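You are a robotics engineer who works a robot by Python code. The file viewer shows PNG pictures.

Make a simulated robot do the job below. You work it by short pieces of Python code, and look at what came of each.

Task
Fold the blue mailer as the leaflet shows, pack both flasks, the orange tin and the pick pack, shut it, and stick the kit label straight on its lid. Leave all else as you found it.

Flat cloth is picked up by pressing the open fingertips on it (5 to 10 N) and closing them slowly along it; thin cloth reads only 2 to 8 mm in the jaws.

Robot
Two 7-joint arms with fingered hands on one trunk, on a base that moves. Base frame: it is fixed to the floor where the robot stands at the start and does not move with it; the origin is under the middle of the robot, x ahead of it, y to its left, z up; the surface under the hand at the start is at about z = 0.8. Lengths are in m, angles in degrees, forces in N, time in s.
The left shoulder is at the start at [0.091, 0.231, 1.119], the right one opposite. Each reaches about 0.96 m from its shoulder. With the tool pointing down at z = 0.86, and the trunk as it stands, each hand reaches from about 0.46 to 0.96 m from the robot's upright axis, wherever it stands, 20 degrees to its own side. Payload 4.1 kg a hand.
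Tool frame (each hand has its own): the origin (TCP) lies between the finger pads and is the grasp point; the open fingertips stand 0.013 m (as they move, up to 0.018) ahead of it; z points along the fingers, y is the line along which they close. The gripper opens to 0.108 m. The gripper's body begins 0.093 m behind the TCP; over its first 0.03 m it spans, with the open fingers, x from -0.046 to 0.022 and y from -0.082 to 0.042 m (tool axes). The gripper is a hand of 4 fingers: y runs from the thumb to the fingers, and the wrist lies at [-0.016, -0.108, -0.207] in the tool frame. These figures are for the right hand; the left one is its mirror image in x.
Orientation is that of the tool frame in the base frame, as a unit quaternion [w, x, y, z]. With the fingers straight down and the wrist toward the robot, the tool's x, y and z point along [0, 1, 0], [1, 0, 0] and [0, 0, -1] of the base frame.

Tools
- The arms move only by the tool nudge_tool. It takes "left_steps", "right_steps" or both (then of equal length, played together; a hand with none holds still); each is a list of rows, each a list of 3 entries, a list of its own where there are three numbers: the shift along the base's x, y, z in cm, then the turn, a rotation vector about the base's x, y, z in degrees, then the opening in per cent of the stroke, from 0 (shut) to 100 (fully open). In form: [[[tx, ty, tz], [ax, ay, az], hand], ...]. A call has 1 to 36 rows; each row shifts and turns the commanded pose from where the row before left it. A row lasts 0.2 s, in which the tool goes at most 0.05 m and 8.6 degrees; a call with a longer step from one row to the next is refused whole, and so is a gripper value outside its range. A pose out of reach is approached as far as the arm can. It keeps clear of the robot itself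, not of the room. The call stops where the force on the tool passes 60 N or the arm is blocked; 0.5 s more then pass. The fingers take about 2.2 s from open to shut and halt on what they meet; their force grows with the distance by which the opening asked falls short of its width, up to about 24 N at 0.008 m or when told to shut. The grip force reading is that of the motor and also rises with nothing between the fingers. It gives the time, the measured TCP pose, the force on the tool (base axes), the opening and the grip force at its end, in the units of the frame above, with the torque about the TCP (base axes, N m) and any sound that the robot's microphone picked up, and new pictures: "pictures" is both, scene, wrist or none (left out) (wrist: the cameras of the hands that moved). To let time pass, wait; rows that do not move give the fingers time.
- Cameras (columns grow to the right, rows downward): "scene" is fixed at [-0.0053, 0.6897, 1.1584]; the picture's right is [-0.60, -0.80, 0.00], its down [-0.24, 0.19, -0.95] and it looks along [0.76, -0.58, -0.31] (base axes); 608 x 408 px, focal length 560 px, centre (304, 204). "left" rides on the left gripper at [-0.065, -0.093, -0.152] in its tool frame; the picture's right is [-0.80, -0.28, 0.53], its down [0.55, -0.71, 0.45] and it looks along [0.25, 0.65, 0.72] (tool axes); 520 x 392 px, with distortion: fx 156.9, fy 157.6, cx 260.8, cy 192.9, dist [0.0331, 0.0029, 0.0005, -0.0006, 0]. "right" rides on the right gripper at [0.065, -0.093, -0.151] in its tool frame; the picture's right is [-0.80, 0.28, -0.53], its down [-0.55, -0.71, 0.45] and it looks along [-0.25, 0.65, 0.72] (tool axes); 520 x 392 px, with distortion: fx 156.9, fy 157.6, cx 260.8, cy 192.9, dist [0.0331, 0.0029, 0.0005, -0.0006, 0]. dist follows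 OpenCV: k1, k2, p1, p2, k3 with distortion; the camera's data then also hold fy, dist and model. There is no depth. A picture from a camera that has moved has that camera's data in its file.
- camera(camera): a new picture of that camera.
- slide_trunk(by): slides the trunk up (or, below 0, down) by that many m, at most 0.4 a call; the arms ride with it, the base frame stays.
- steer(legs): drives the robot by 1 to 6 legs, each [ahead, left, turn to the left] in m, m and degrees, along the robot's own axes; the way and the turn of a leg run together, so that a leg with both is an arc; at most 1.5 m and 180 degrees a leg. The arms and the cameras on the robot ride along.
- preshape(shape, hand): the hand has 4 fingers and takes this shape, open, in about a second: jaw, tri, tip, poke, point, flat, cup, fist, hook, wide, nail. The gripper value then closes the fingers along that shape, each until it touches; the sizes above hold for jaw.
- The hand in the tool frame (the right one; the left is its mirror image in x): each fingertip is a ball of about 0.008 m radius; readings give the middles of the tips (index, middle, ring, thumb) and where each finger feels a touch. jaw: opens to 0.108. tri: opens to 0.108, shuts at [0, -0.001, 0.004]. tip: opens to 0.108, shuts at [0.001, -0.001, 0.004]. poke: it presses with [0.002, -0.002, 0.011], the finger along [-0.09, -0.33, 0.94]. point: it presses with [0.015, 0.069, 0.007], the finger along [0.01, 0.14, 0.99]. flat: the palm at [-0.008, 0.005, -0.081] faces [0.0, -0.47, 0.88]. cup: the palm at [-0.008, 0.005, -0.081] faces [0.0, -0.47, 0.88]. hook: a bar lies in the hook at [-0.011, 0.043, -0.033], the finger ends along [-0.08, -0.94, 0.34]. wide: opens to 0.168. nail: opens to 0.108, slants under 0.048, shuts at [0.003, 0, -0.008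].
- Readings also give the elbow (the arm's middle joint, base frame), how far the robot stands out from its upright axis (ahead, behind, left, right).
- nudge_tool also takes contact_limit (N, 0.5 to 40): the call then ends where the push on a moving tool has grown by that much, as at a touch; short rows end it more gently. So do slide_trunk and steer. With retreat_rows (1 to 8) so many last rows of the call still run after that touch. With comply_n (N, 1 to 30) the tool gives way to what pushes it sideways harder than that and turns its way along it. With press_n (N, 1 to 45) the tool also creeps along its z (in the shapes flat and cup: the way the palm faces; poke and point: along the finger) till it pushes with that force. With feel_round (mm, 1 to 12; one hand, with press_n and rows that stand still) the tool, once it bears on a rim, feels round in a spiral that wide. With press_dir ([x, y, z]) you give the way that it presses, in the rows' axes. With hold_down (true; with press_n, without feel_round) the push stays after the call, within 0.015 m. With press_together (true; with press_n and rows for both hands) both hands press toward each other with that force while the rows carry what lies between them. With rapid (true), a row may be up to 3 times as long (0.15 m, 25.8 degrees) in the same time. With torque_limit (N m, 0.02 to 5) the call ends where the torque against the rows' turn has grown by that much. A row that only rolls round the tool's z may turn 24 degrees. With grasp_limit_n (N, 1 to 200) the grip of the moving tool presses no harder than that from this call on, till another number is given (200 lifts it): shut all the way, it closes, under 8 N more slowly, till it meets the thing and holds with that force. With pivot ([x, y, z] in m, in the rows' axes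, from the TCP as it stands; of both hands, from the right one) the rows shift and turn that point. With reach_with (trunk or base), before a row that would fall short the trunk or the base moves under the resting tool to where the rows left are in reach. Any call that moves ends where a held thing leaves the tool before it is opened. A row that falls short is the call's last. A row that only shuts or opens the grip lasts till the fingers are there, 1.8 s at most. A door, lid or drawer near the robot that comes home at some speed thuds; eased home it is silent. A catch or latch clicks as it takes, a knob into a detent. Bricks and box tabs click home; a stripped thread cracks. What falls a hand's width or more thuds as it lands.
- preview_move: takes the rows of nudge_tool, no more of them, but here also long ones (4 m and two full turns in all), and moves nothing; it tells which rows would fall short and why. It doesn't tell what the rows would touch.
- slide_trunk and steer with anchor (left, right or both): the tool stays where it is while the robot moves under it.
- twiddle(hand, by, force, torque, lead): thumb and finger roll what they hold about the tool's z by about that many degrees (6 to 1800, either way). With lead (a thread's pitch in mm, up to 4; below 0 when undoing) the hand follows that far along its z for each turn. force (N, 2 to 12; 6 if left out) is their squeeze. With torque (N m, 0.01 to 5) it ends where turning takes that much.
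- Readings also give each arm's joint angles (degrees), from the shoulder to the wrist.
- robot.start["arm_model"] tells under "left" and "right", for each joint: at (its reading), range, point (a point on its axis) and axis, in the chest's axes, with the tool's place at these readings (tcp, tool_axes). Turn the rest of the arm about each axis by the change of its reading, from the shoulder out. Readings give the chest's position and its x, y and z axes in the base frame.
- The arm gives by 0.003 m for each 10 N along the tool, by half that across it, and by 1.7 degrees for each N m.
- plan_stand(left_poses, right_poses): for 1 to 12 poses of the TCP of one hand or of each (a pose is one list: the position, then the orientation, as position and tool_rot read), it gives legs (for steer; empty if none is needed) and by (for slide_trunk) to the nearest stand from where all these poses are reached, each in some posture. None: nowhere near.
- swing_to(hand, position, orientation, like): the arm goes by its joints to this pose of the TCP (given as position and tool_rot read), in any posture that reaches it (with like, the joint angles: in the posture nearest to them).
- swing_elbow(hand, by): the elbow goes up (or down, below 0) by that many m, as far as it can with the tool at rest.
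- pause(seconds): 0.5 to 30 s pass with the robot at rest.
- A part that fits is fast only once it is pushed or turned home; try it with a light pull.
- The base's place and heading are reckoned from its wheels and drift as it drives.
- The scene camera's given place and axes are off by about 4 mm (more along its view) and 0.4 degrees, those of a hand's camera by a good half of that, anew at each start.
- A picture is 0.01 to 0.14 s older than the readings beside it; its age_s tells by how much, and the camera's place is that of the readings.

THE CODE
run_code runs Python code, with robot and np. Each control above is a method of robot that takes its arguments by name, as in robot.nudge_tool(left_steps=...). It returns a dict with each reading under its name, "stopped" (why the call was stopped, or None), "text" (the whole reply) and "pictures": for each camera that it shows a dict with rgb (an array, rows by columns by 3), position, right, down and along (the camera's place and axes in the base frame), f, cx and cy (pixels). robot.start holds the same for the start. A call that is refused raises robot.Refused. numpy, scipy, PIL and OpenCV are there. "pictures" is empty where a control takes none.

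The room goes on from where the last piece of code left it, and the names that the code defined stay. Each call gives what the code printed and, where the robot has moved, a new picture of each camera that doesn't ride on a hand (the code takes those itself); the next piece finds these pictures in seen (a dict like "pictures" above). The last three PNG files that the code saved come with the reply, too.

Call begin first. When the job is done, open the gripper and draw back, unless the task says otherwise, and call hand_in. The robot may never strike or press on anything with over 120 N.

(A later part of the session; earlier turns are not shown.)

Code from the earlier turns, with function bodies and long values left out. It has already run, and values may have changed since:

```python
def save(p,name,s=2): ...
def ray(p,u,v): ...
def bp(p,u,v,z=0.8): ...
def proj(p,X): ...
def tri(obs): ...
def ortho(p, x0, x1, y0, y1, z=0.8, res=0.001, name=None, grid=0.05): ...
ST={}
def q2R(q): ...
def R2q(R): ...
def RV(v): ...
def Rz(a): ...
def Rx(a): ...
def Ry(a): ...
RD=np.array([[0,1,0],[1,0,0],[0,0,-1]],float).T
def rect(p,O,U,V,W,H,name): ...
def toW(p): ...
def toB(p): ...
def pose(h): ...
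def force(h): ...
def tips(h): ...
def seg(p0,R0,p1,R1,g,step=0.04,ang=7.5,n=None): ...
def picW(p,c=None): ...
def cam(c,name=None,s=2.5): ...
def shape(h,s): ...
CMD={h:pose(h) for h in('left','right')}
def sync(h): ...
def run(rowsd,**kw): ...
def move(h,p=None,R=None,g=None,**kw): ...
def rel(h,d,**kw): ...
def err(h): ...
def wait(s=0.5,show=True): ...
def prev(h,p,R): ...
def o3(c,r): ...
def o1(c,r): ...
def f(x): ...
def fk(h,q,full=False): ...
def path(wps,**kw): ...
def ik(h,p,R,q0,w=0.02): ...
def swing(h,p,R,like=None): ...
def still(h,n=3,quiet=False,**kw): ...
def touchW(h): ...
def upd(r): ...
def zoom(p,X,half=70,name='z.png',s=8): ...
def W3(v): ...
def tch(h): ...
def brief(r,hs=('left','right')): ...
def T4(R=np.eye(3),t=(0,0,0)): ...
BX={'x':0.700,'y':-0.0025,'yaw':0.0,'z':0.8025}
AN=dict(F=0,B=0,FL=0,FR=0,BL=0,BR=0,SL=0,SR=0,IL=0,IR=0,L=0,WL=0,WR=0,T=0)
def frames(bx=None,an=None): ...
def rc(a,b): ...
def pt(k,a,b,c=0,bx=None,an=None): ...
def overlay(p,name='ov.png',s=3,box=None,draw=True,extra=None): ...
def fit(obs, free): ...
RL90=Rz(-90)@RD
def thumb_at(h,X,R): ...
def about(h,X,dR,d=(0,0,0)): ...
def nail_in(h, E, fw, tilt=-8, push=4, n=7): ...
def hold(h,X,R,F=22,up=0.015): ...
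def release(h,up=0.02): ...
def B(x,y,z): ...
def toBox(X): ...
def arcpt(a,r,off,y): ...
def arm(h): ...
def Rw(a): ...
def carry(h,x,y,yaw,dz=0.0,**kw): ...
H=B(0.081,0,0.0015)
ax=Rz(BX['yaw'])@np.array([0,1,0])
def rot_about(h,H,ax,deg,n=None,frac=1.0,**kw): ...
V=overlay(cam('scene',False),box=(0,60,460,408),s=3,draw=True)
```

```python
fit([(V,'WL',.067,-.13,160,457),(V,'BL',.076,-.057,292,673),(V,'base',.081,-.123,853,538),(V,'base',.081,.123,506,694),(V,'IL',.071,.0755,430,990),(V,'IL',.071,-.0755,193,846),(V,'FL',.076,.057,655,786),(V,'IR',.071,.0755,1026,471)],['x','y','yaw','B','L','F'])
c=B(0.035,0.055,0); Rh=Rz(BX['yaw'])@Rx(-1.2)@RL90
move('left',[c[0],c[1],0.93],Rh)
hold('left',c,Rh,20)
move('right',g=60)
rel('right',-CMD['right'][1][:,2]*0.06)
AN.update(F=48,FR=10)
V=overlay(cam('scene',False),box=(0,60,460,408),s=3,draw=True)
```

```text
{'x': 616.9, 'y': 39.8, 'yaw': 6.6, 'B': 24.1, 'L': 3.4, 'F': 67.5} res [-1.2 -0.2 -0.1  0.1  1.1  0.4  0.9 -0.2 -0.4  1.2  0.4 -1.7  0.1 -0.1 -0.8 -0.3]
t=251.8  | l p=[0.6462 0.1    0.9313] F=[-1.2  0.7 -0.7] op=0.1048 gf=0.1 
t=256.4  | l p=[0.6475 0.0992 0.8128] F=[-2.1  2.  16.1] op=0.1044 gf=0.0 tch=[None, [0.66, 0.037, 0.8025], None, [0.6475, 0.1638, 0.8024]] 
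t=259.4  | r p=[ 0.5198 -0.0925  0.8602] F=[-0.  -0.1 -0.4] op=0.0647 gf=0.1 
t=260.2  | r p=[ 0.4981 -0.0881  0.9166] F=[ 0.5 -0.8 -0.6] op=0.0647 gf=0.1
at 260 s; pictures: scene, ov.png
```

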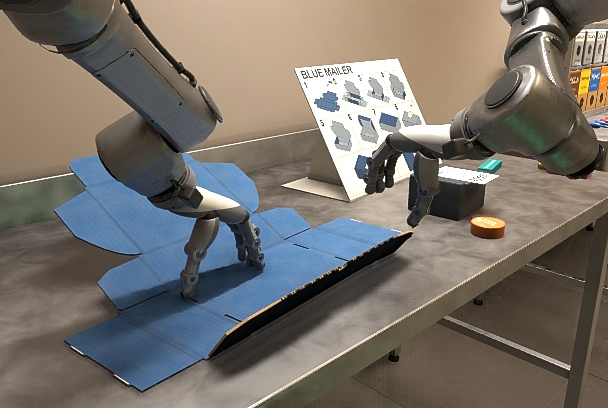

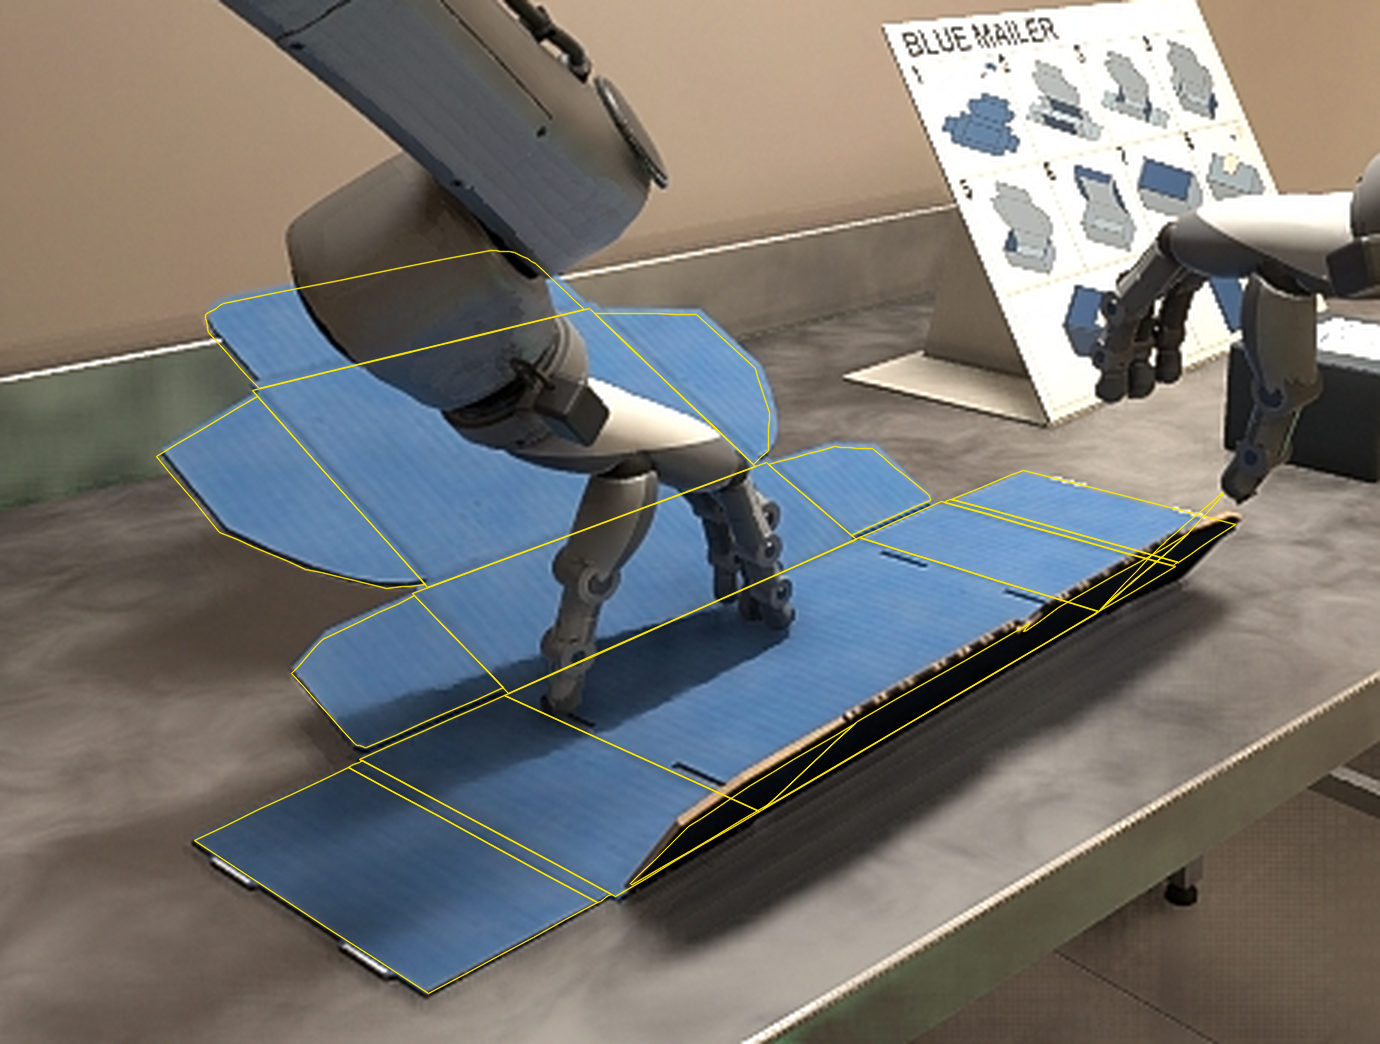

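```python
AN.update(F=49,FR=1)
shape('right','nail'); move('right',g=42)
Rt=Rz(BX['yaw'])@Ry(-14)@RD
def fw_(a,y=-0.075): return (thumb_at('right',arcpt(a,0.060,0.0105,y),Rt),Rt)
move('right',thumb_at('right',B(-0.155,-0.075,0.10),Rt),Rt)
move('right',thumb_at('right',B(-0.150,-0.075,0.04),Rt),Rt)
for aa in (range(45,91,5),range(95,116,5),range(120,136,5)):
    r=path({'right':[fw_(a) for a in aa]},contact_limit=10)
    if r['stopped']: break
AN['F']=135
V=overlay(cam('scene',False),box=(0,60,460,408),s=3,draw=True,name='ov1.png')
path({'right':[fw_(a) for a in (120,105,90,75,62)]})
AN['F']=76
V=overlay(cam('scene',False),box=(0,60,460,408),s=3,draw=True)
```

```text
t=263.2  | r p=[ 0.4999 -0.0881  0.9161] F=[ 0.4 -0.3 -0.6] op=0.1036 gf=0.0 
[[-0.0001  0.0594  0.0021]
 [-0.0095 -0.0028 -0.0483]
 [-0.027  -0.0082 -0.0585]
 [-0.0073 -0.0597  0.0019]]
t=265.2  | r p=[ 0.5    -0.0882  0.9161] F=[ 0.1  0.1 -0.1] op=0.0468 gf=0.1 
t=266.4  | r p=[ 0.4993 -0.0436  0.9061] F=[ 0.6 -0.1  0.5] op=0.0464 gf=0.0 
t=267.3  | r p=[ 0.5041 -0.0448  0.8454] F=[-0.8  0.  -0.6] op=0.0464 gf=0.1 
t=270.5  | r p=[ 0.5613 -0.0384  0.8664] F=[-3.  -1.3 -1.5] op=0.0468 gf=0.0 tch=[None, None, None, [0.5356, -0.0432, 0.8678]] 
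t=272.1  | r p=[ 0.5898 -0.0337  0.8661] F=[-4.  -0.1  0.1] op=0.0462 gf=0.0 tch=[None, None, None, [0.5644, -0.0437, 0.8596]] 
t=273.5  | r p=[ 0.607  -0.032   0.8557] F=[-3.9 -1.3  1.6] op=0.0453 gf=0.0 tch=[None, None, None, [0.5825, -0.0395, 0.8497]] 
t=276.4  | r p=[ 0.5362 -0.0431  0.8517] F=[-0.   0.6 -1.3] op=0.0458 gf=0.0
at 276 s; pictures: scene, ov1.png, ov.png
```

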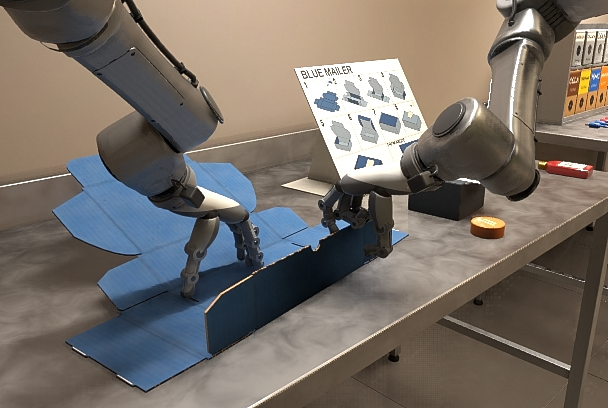

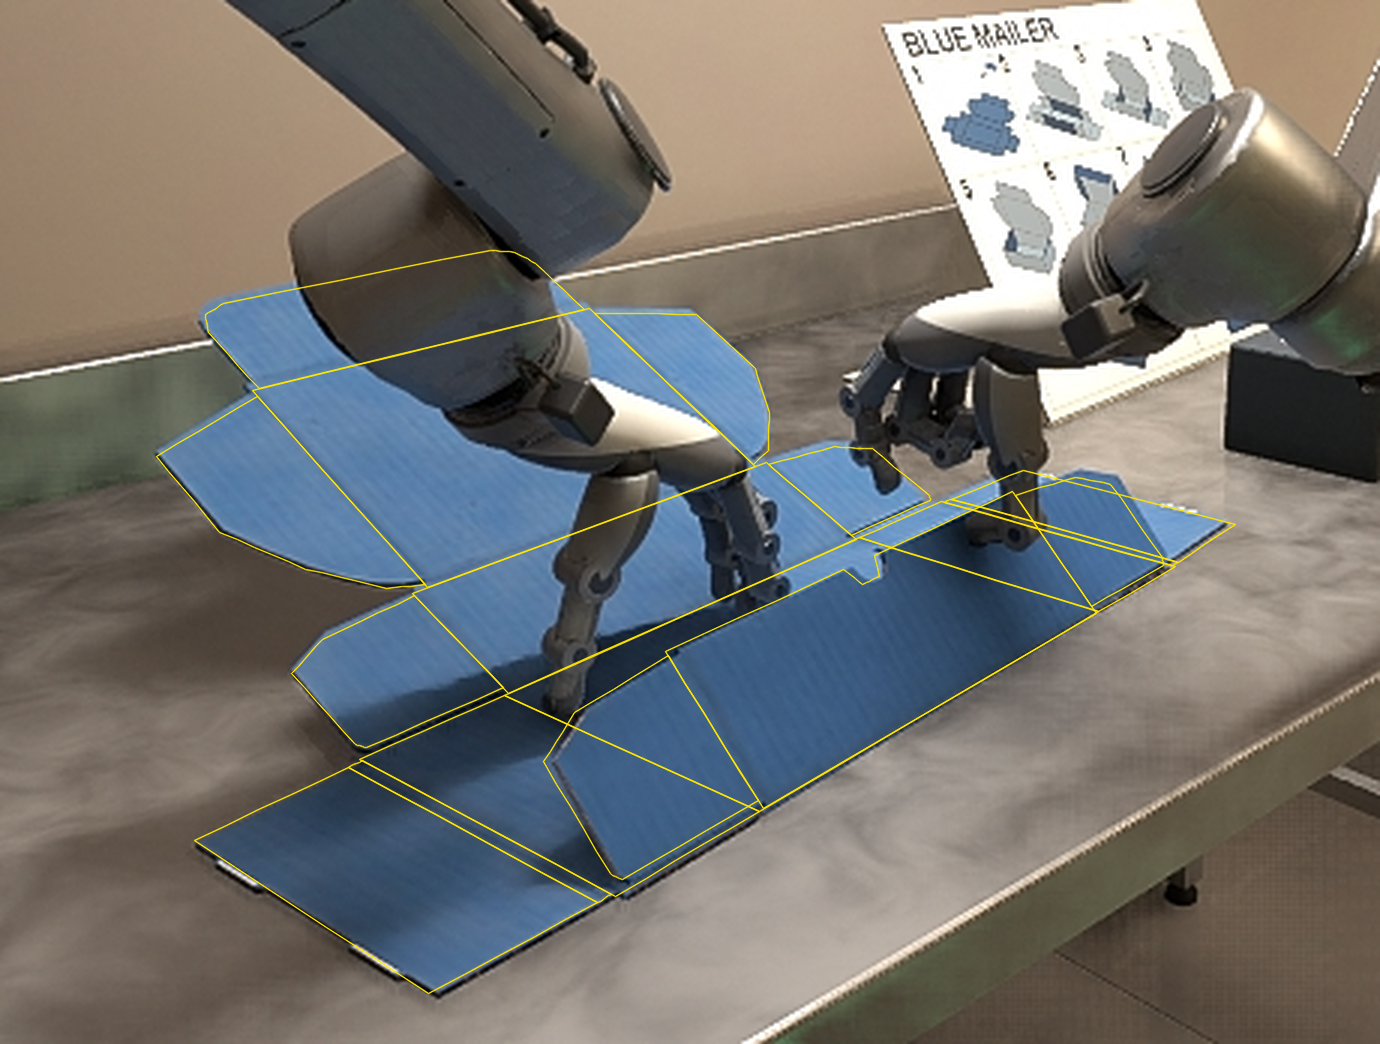

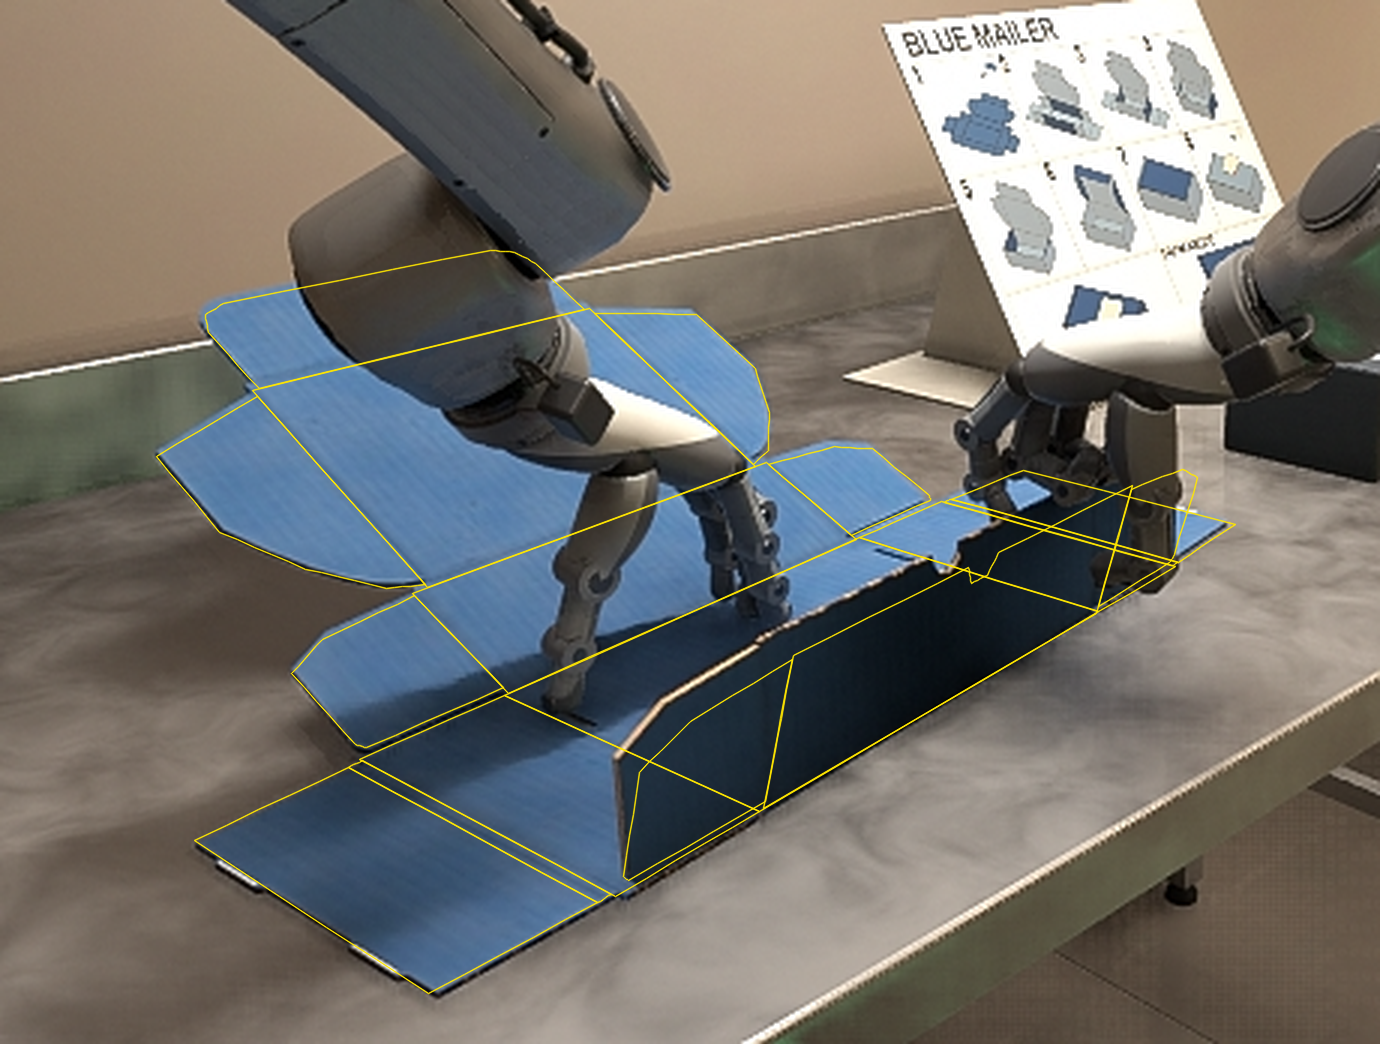

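```python
AN['F']=88.5
rel('right',[-0.015,0,0.0],quiet=True); rel('right',[0.0,0,0.09])
shape('right','jaw')
RR90=Rz(90)@RD
c=B(0.0,-0.30,0); Rh=Rz(BX['yaw'])@Rx(-3)@RR90
move('right',[c[0],c[1],0.95],Rh)
print(tips('right'), toBox(tips('right')[1]))
release('left',0.03)
move('left',[0.66,0.36,0.97],RL90)
shape('left','flat')
arm('left');arm('right')
V=overlay(cam('scene',False),box=(0,0,560,408),s=2.6,draw=True); cam('left'); cam('right');
```

```text
t=280.2  | r p=[ 0.5217 -0.0435  0.9428] F=[ 0.6 -0.1 -0.1] op=0.0463 gf=0.1 
t=281.2  | r p=[ 0.5221 -0.0433  0.9425] F=[-0.3  0.2  0. ] op=0.1041 gf=0.2 
[[ 0.0072  0.0581  0.0052]
 [-0.0095  0.0578  0.0045]
 [-0.0297  0.055   0.0021]
 [-0.0075 -0.0597  0.0018]]
t=285.2  | r p=[ 0.6494 -0.2554  0.9571] F=[ 0.8 -0.5 -0.3] op=0.1057 gf=0.0 
[[ 0.635  -0.199   0.949 ]
 [ 0.6522 -0.1925  0.9501]
 [ 0.6706 -0.19    0.9524]
 [ 0.6636 -0.3152  0.9587]] [ 0.0083 -0.2348  0.1501]
t=289.2  | l p=[0.6616 0.3623 0.9691] F=[-0.1 -0.3 -0.6] op=0.1042 gf=0.1 
t=290.1  | l p=[0.6617 0.3621 0.9691] F=[ 0.4 -0.5 -0.5] op=0.0002 gf=0.1 
[[-0.0117  0.1033 -0.0251]
 [ 0.0104  0.1095 -0.0151]
 [ 0.035   0.1038 -0.0239]
 [-0.0123  0.0481 -0.0244]]
left [79.0, 69.3, -86.2, 77.3, 137.9, -65.3, -79.6] elbow [0.353  0.5176 1.2885] wrist [0.6739 0.4714 1.1795]
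right [95.8, 57.5, -130.0, 75.0, -11.0, 53.1, 71.9] elbow [ 0.3992 -0.4491  1.3357] wrist [ 0.6754 -0.3474  1.1719]
at 290 s; pictures: scene, ov.png, left.png, right.png
```

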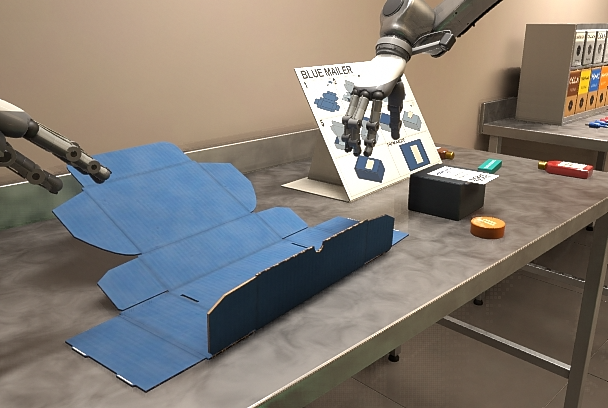

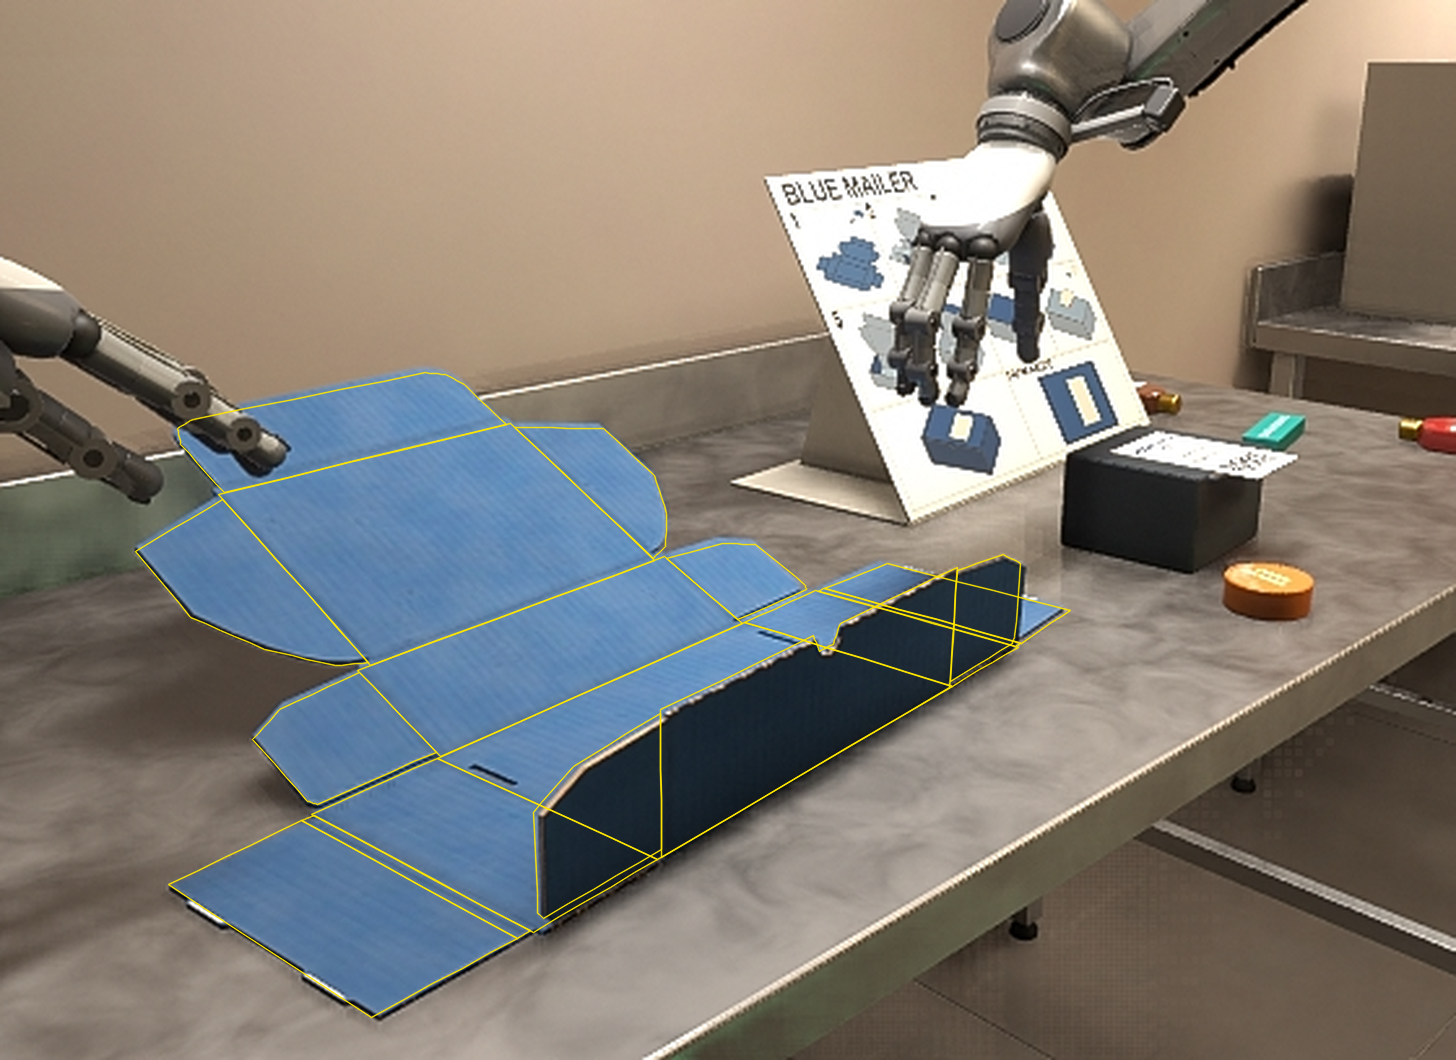

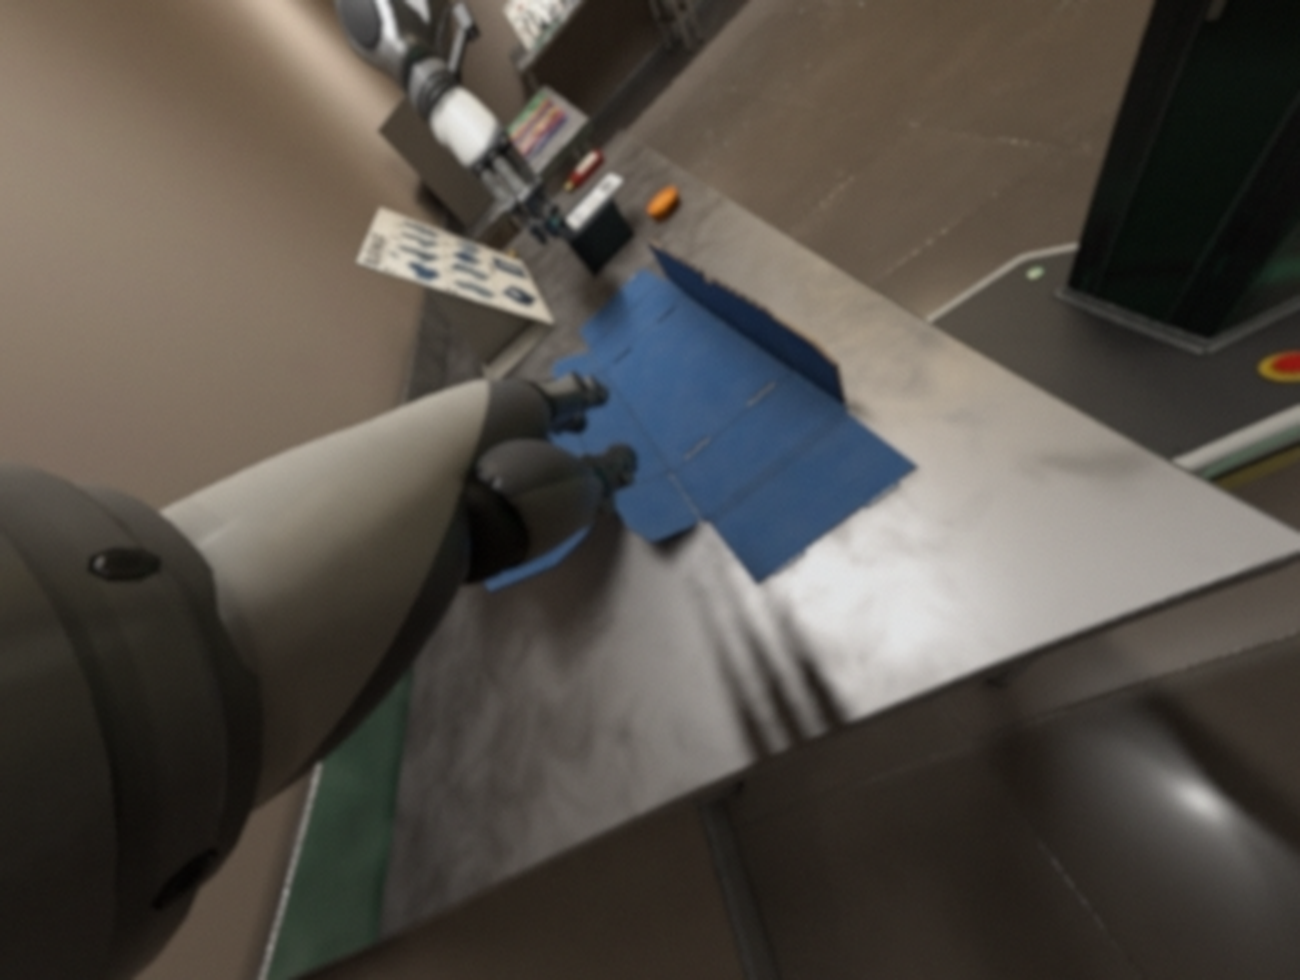

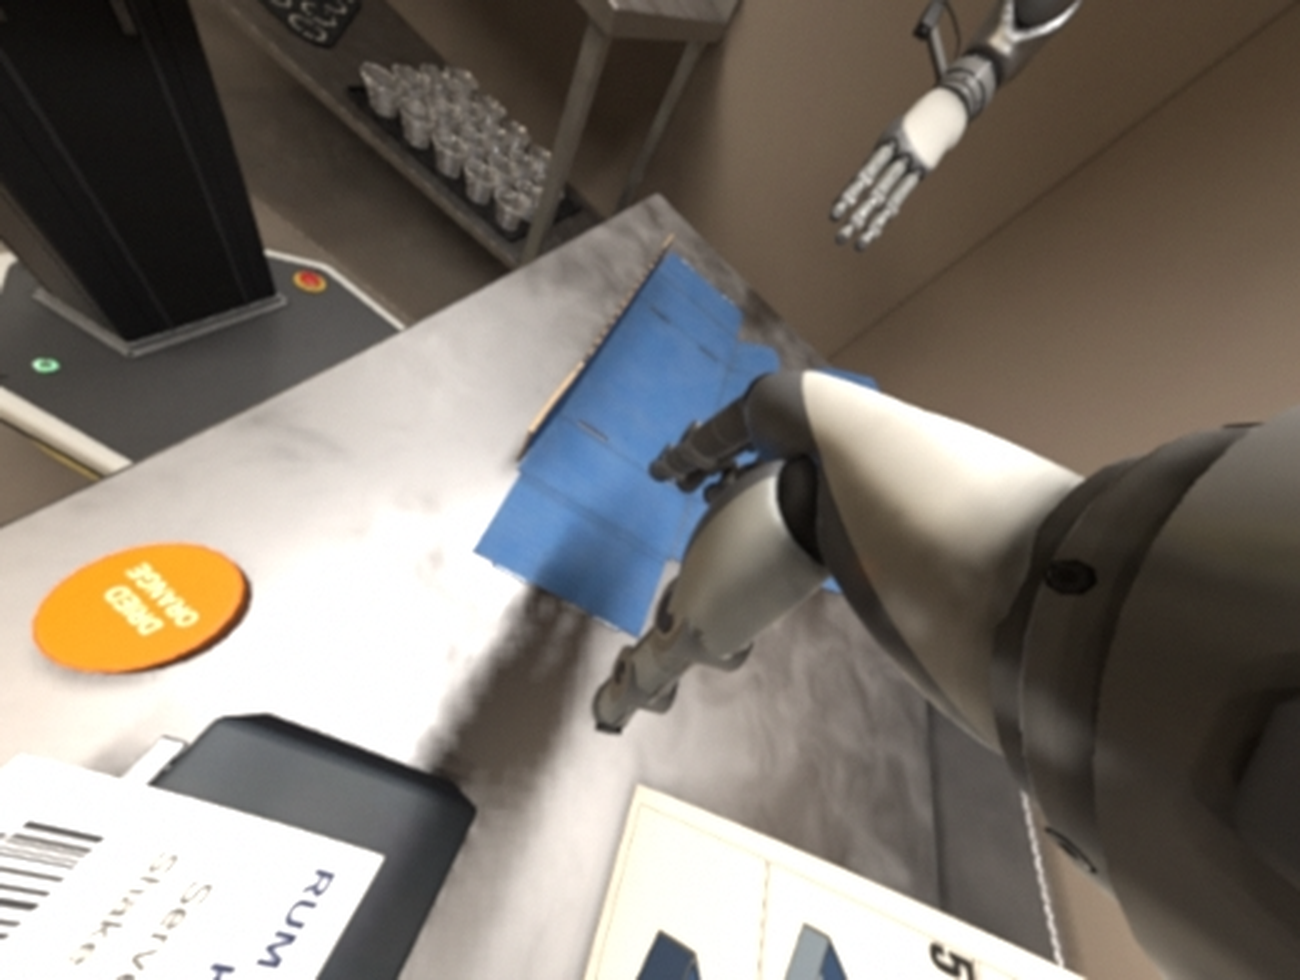

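```python
c=B(-0.015,-0.03,0); Rh=Rz(BX['yaw'])@Rx(1.0)@RR90
move('right',[c[0],c[1],0.93],Rh)
hold('right',c,Rh,18)
PIN=np.array([-0.011,0.078,-0.041])
def lidpose(a,y=0.18,r=0.185):
    yaw=np.interp(a,[20,75],[-48,-92]); R=Rz(BX['yaw']+yaw)@Ry(-10)@RD
    t=np.radians(a); X=B(0.081+r*np.cos(t)+0.012*np.sin(t),y,0.0015+r*np.sin(t)-0.012*np.cos(t))
    return X-R@PIN,R
q=np.array(ST['left_joint angles'])
for a,y in((21,0.25),(21,0.18),(40,.18),(60,.18),(90,.18),(120,.18),(145,.18)):
    q,e=ik('left',*lidpose(a,y),q); print(a,np.round(q),round(e,1),lidpose(a,y)[0])
```

```text
t=292.8  | r p=[0.6014 0.0127 0.9364] F=[-0.1  0.3  0.3] op=0.1057 gf=0.1 
t=297.8  | r p=[0.6031 0.0126 0.814 ] F=[-1.8 -1.9 15.8] op=0.1044 gf=0.1 tch=[None, [0.6075, 0.0777, 0.8035], None, [0.6157, -0.0518, 0.804]] 
21 [ 64.  46. -79.  39. 141. -38. -67.] 0.0 [0.8003 0.3728 0.8027]
21 [ 68.  44. -88.  48. 141. -28. -58.] 0.0 [0.8083 0.3032 0.8027]
40 [ 69.  46. -81.  44. 142. -47. -72.] 0.0 [0.7969 0.3097 0.8573]
60 [ 72.  47. -77.  42. 142. -63. -82.] 0.0 [0.7695 0.3097 0.9018]
90 [ 72.  60. -80.  67. 143. -62. -82.] 0.0 [0.694  0.2997 0.9326]
120 [ 70.  72. -85.  93. 142. -47. -78.] 0.0 [0.6005 0.2888 0.9138]
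145 [ 66.  76. -88. 104. 140. -37. -79.] 0.0 [0.5384 0.2817 0.8635]
at 298 s; pictures: scene
```

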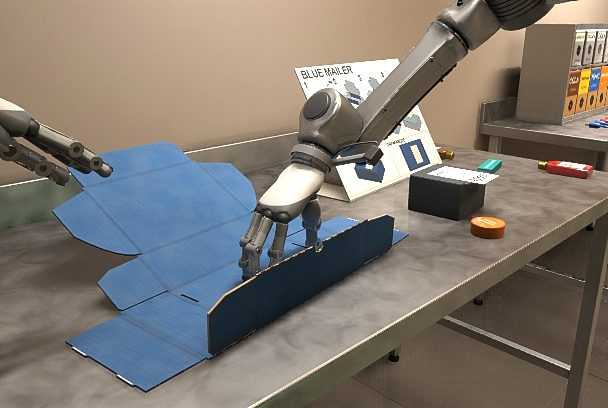

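```python
p,R=lidpose(22,0.26)
move('left',p+[0,0,0.12],R)
move('left',p,R,contact_limit=4)
move('left',*lidpose(22,0.18),contact_limit=4)
print(tips('left'))
V=overlay(cam('scene',False),box=(0,60,460,408),s=3,draw=False,name='ov1.png')
for aa in (range(25,41,3),range(43,62,3),range(64,83,3)):
    r=path({'left':[lidpose(a) for a in aa]})
    if r['stopped'] or np.linalg.norm(force('left'))>6: break
AN.update(B=78,L=6)
V=overlay(cam('scene',False),box=(0,0,560,408),s=2.6,draw=True)
```

```text
t=299.7  | l p=[0.8003 0.3867 0.924 ] F=[-0.3 -0.4  0.1] op=0.1036 gf=0.1 
t=305.6  | l p=[0.7993 0.3833 0.8068] F=[ 0.3  0.8 -0.3] op=0.1036 gf=0.1 
t=309.3  | l p=[0.8083 0.3031 0.8069] F=[-0.8  0.2  0. ] op=0.1036 gf=0.0 
[[0.8723 0.2277 0.8512]
 [0.8981 0.2375 0.8478]
 [0.9029 0.2631 0.8466]
 [0.8338 0.2603 0.8471]]
t=312.1  | l p=[0.7984 0.313  0.8559] F=[0.2 0.4 0.6] op=0.0000 gf=0.1 tch=[[0.8184, 0.2495, 0.9265], None, None, None] 
t=314.3  | l p=[0.7689 0.3115 0.9028] F=[1.8 0.4 0.2] op=0.1038 gf=0.1 tch=[[0.7686, 0.2402, 0.9801], None, None, None] 
t=316.4  | l p=[0.7186 0.304  0.9296] F=[ 1.   0.5 -0.4] op=0.0002 gf=0.0 tch=[[0.708, 0.2035, 0.9746], None, None, None]
at 316 s; pictures: scene, ov1.png, ov.png
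```

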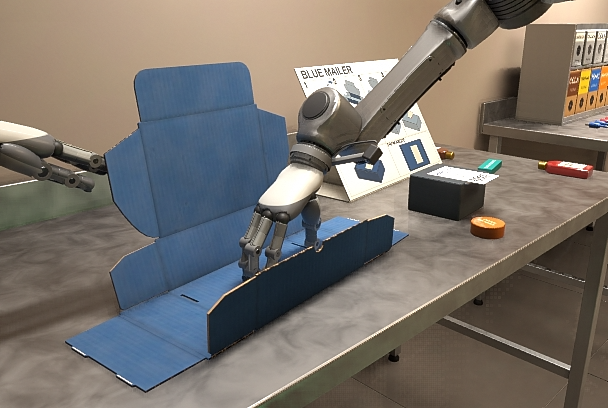

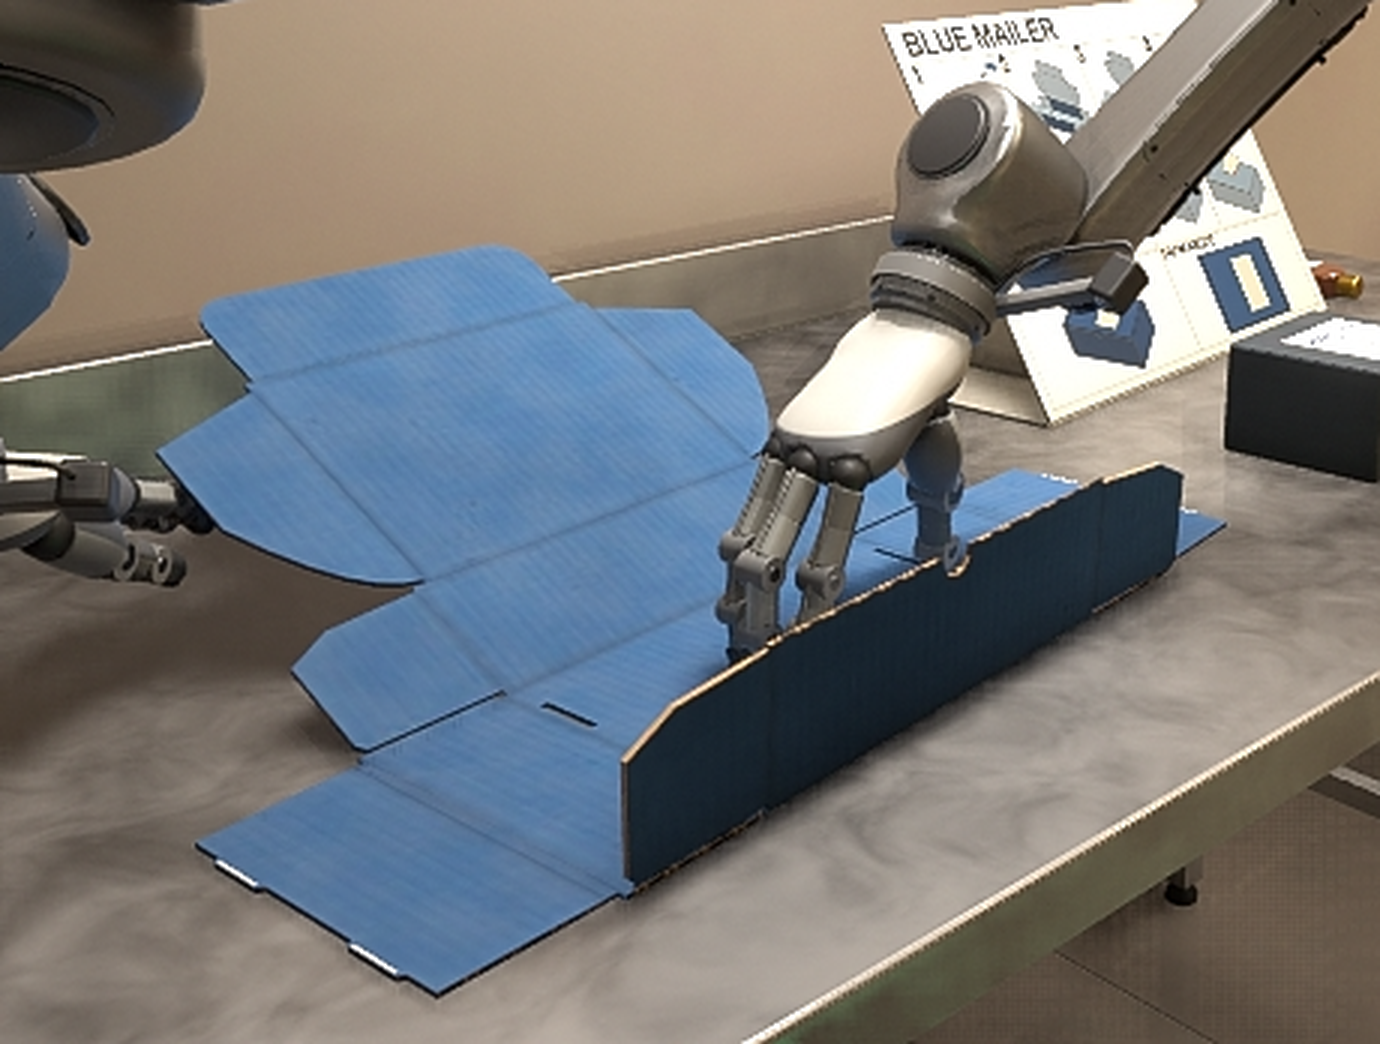

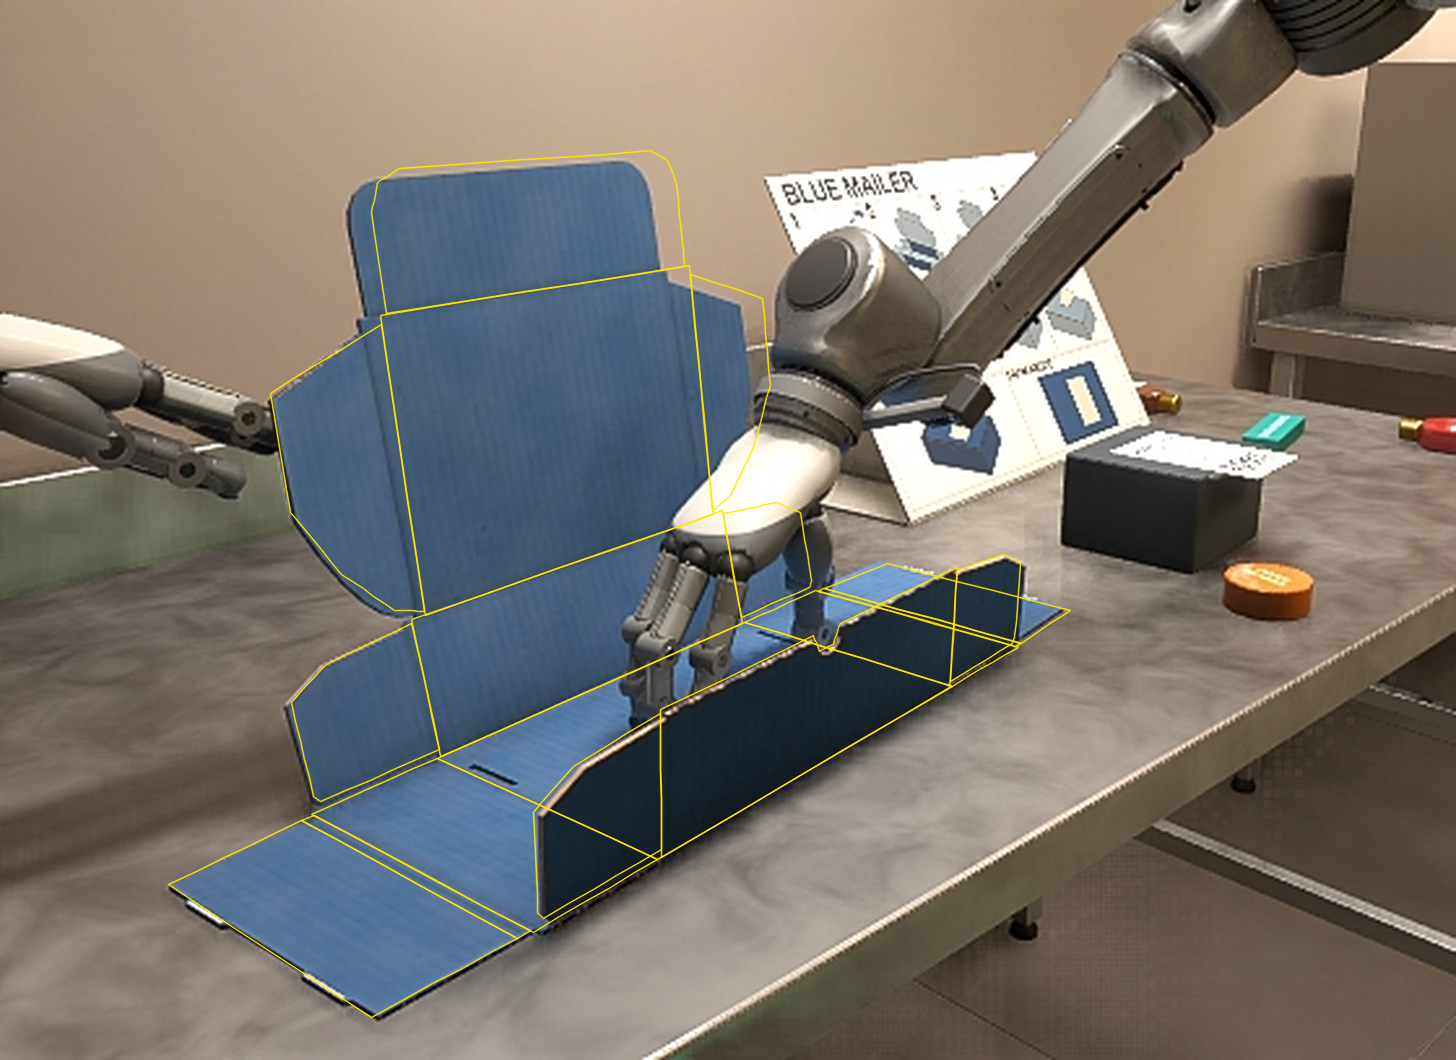

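```python
path({'left':[lidpose(a) for a in (85,88,91,94)]})
path({'left':[lidpose(a) for a in range(90,44,-5)]})
release('right',0.10)
c=B(0.0,-0.297,0); Rh=Rz(BX['yaw'])@Rx(-3)@RR90
move('right',[c[0],c[1],0.94],Rh)
hold('right',c,Rh,18)
print([toBox(t) for t in tips('right')])
AN.update(B=46,L=2)
V=overlay(cam('scene',False),box=(0,0,560,408),s=2.6,draw=True)
```

```text
t=319.9  | l p=[0.6822 0.3004 0.9329] F=[ 1.9 -0.2  1. ] op=0.0002 gf=0.1 tch=[[0.6718, 0.2002, 0.9771], None, None, None] 
t=322.9  | l p=[0.7943 0.3114 0.8688] F=[-0.8  0.2 -0.2] op=0.1037 gf=0.0 
t=325.9  | r p=[ 0.6532 -0.2526  0.9428] F=[-0.  -0.2  0.8] op=0.1062 gf=0.1 
t=330.0  | r p=[ 0.6528 -0.2531  0.816 ] F=[-1.1 -2.  13. ] op=0.1036 gf=0.2 tch=[None, [0.6544, -0.1887, 0.8028], None, None] 
[array([-0.0073, -0.233 ,  0.0115]), array([ 0.0105, -0.2339,  0.0123]), array([ 0.0304, -0.2324,  0.0143]), array([ 0.0085, -0.3558,  0.0151])]
at 330 s; pictures: scene, ov.png
```

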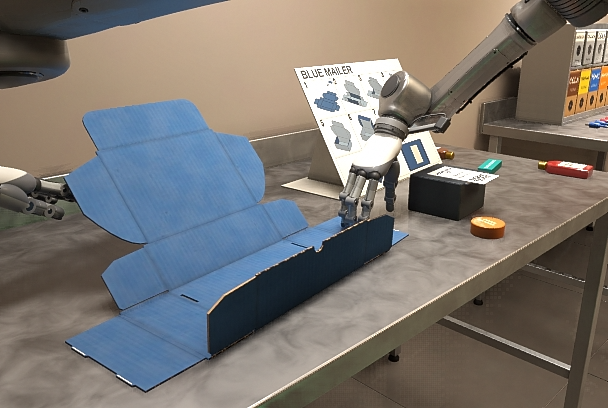

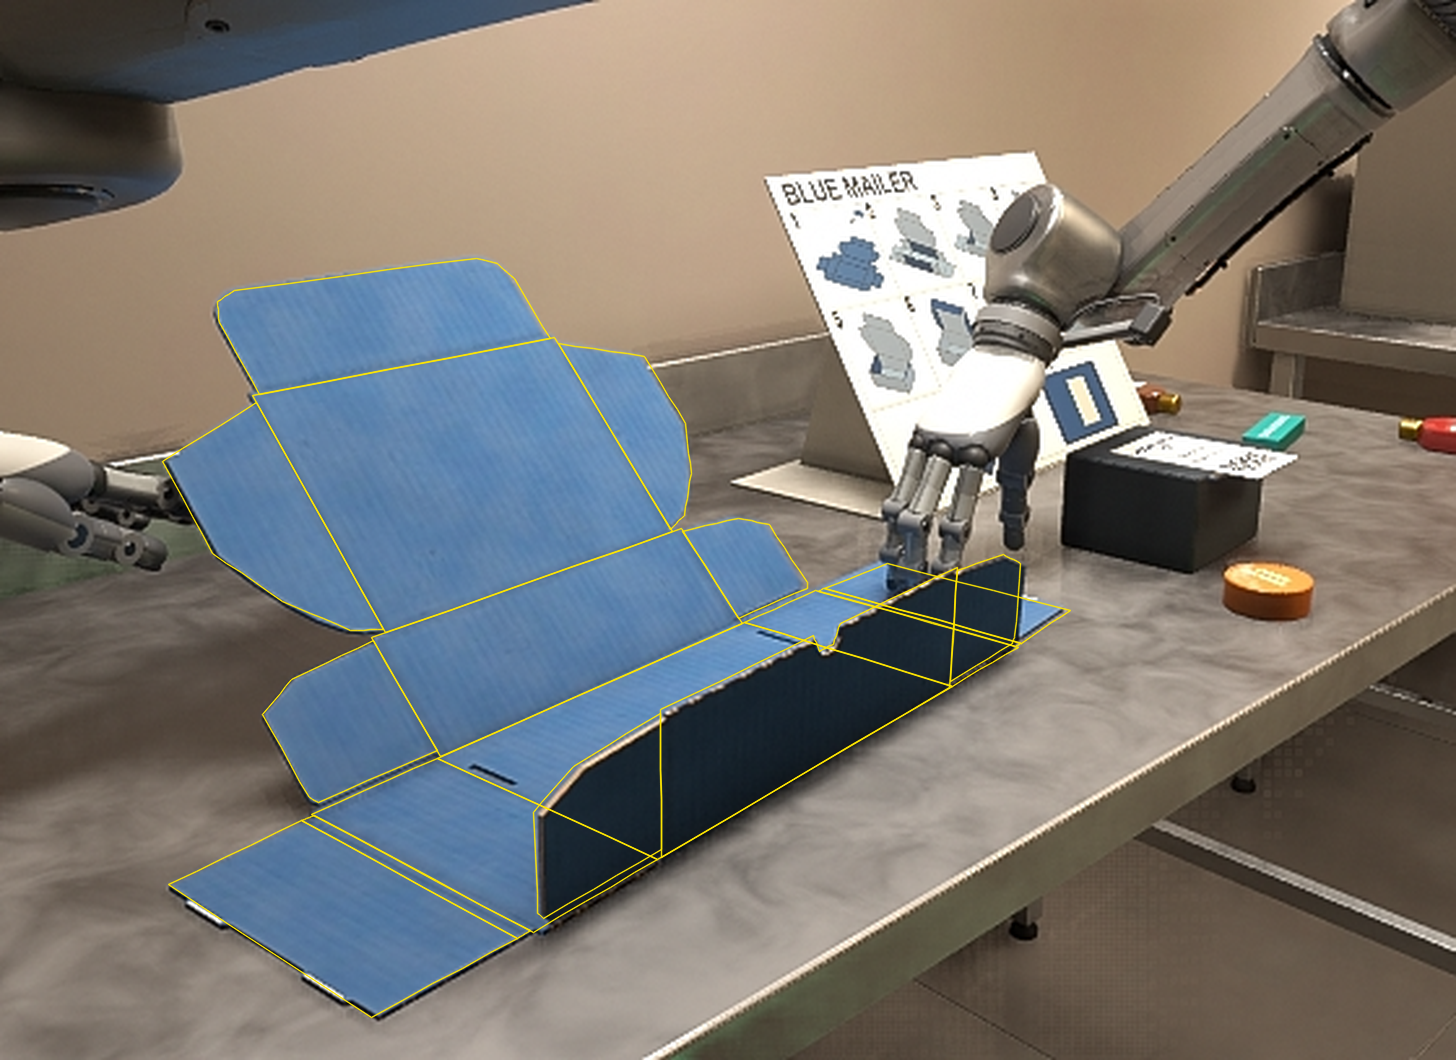

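```python
for aa in (range(48,91,4),range(94,115,4),range(118,139,4)):
    r=path({'left':[lidpose(a,0.172) for a in aa]})
    if r['stopped'] or np.linalg.norm(force('left'))>6: break
AN.update(B=130,L=6,WL=8)
V=overlay(cam('scene',False),box=(0,0,560,408),s=2.6,draw=True)
Vr=overlay(cam('right',False),s=2.6,name='ovr.png')
```

```text
t=333.4  | l p=[0.7036 0.2941 0.9327] F=[ 0.5  0.2 -0.4] op=0.0000 gf=0.1 tch=[[0.694, 0.1946, 0.9779], None, None, None] 
t=335.1  | l p=[0.6215 0.2831 0.9202] F=[-0.4 -0.5  0.1] op=0.1039 gf=0.1 tch=[[0.6114, 0.1838, 0.9627], None, None, None] 
t=336.8  | l p=[0.5566 0.2767 0.8804] F=[0.9 0.5 0. ] op=0.0000 gf=0.1 tch=[[0.55, 0.175, 0.9224], None, None, None]
at 337 s; pictures: scene, ov.png, ovr.png
```

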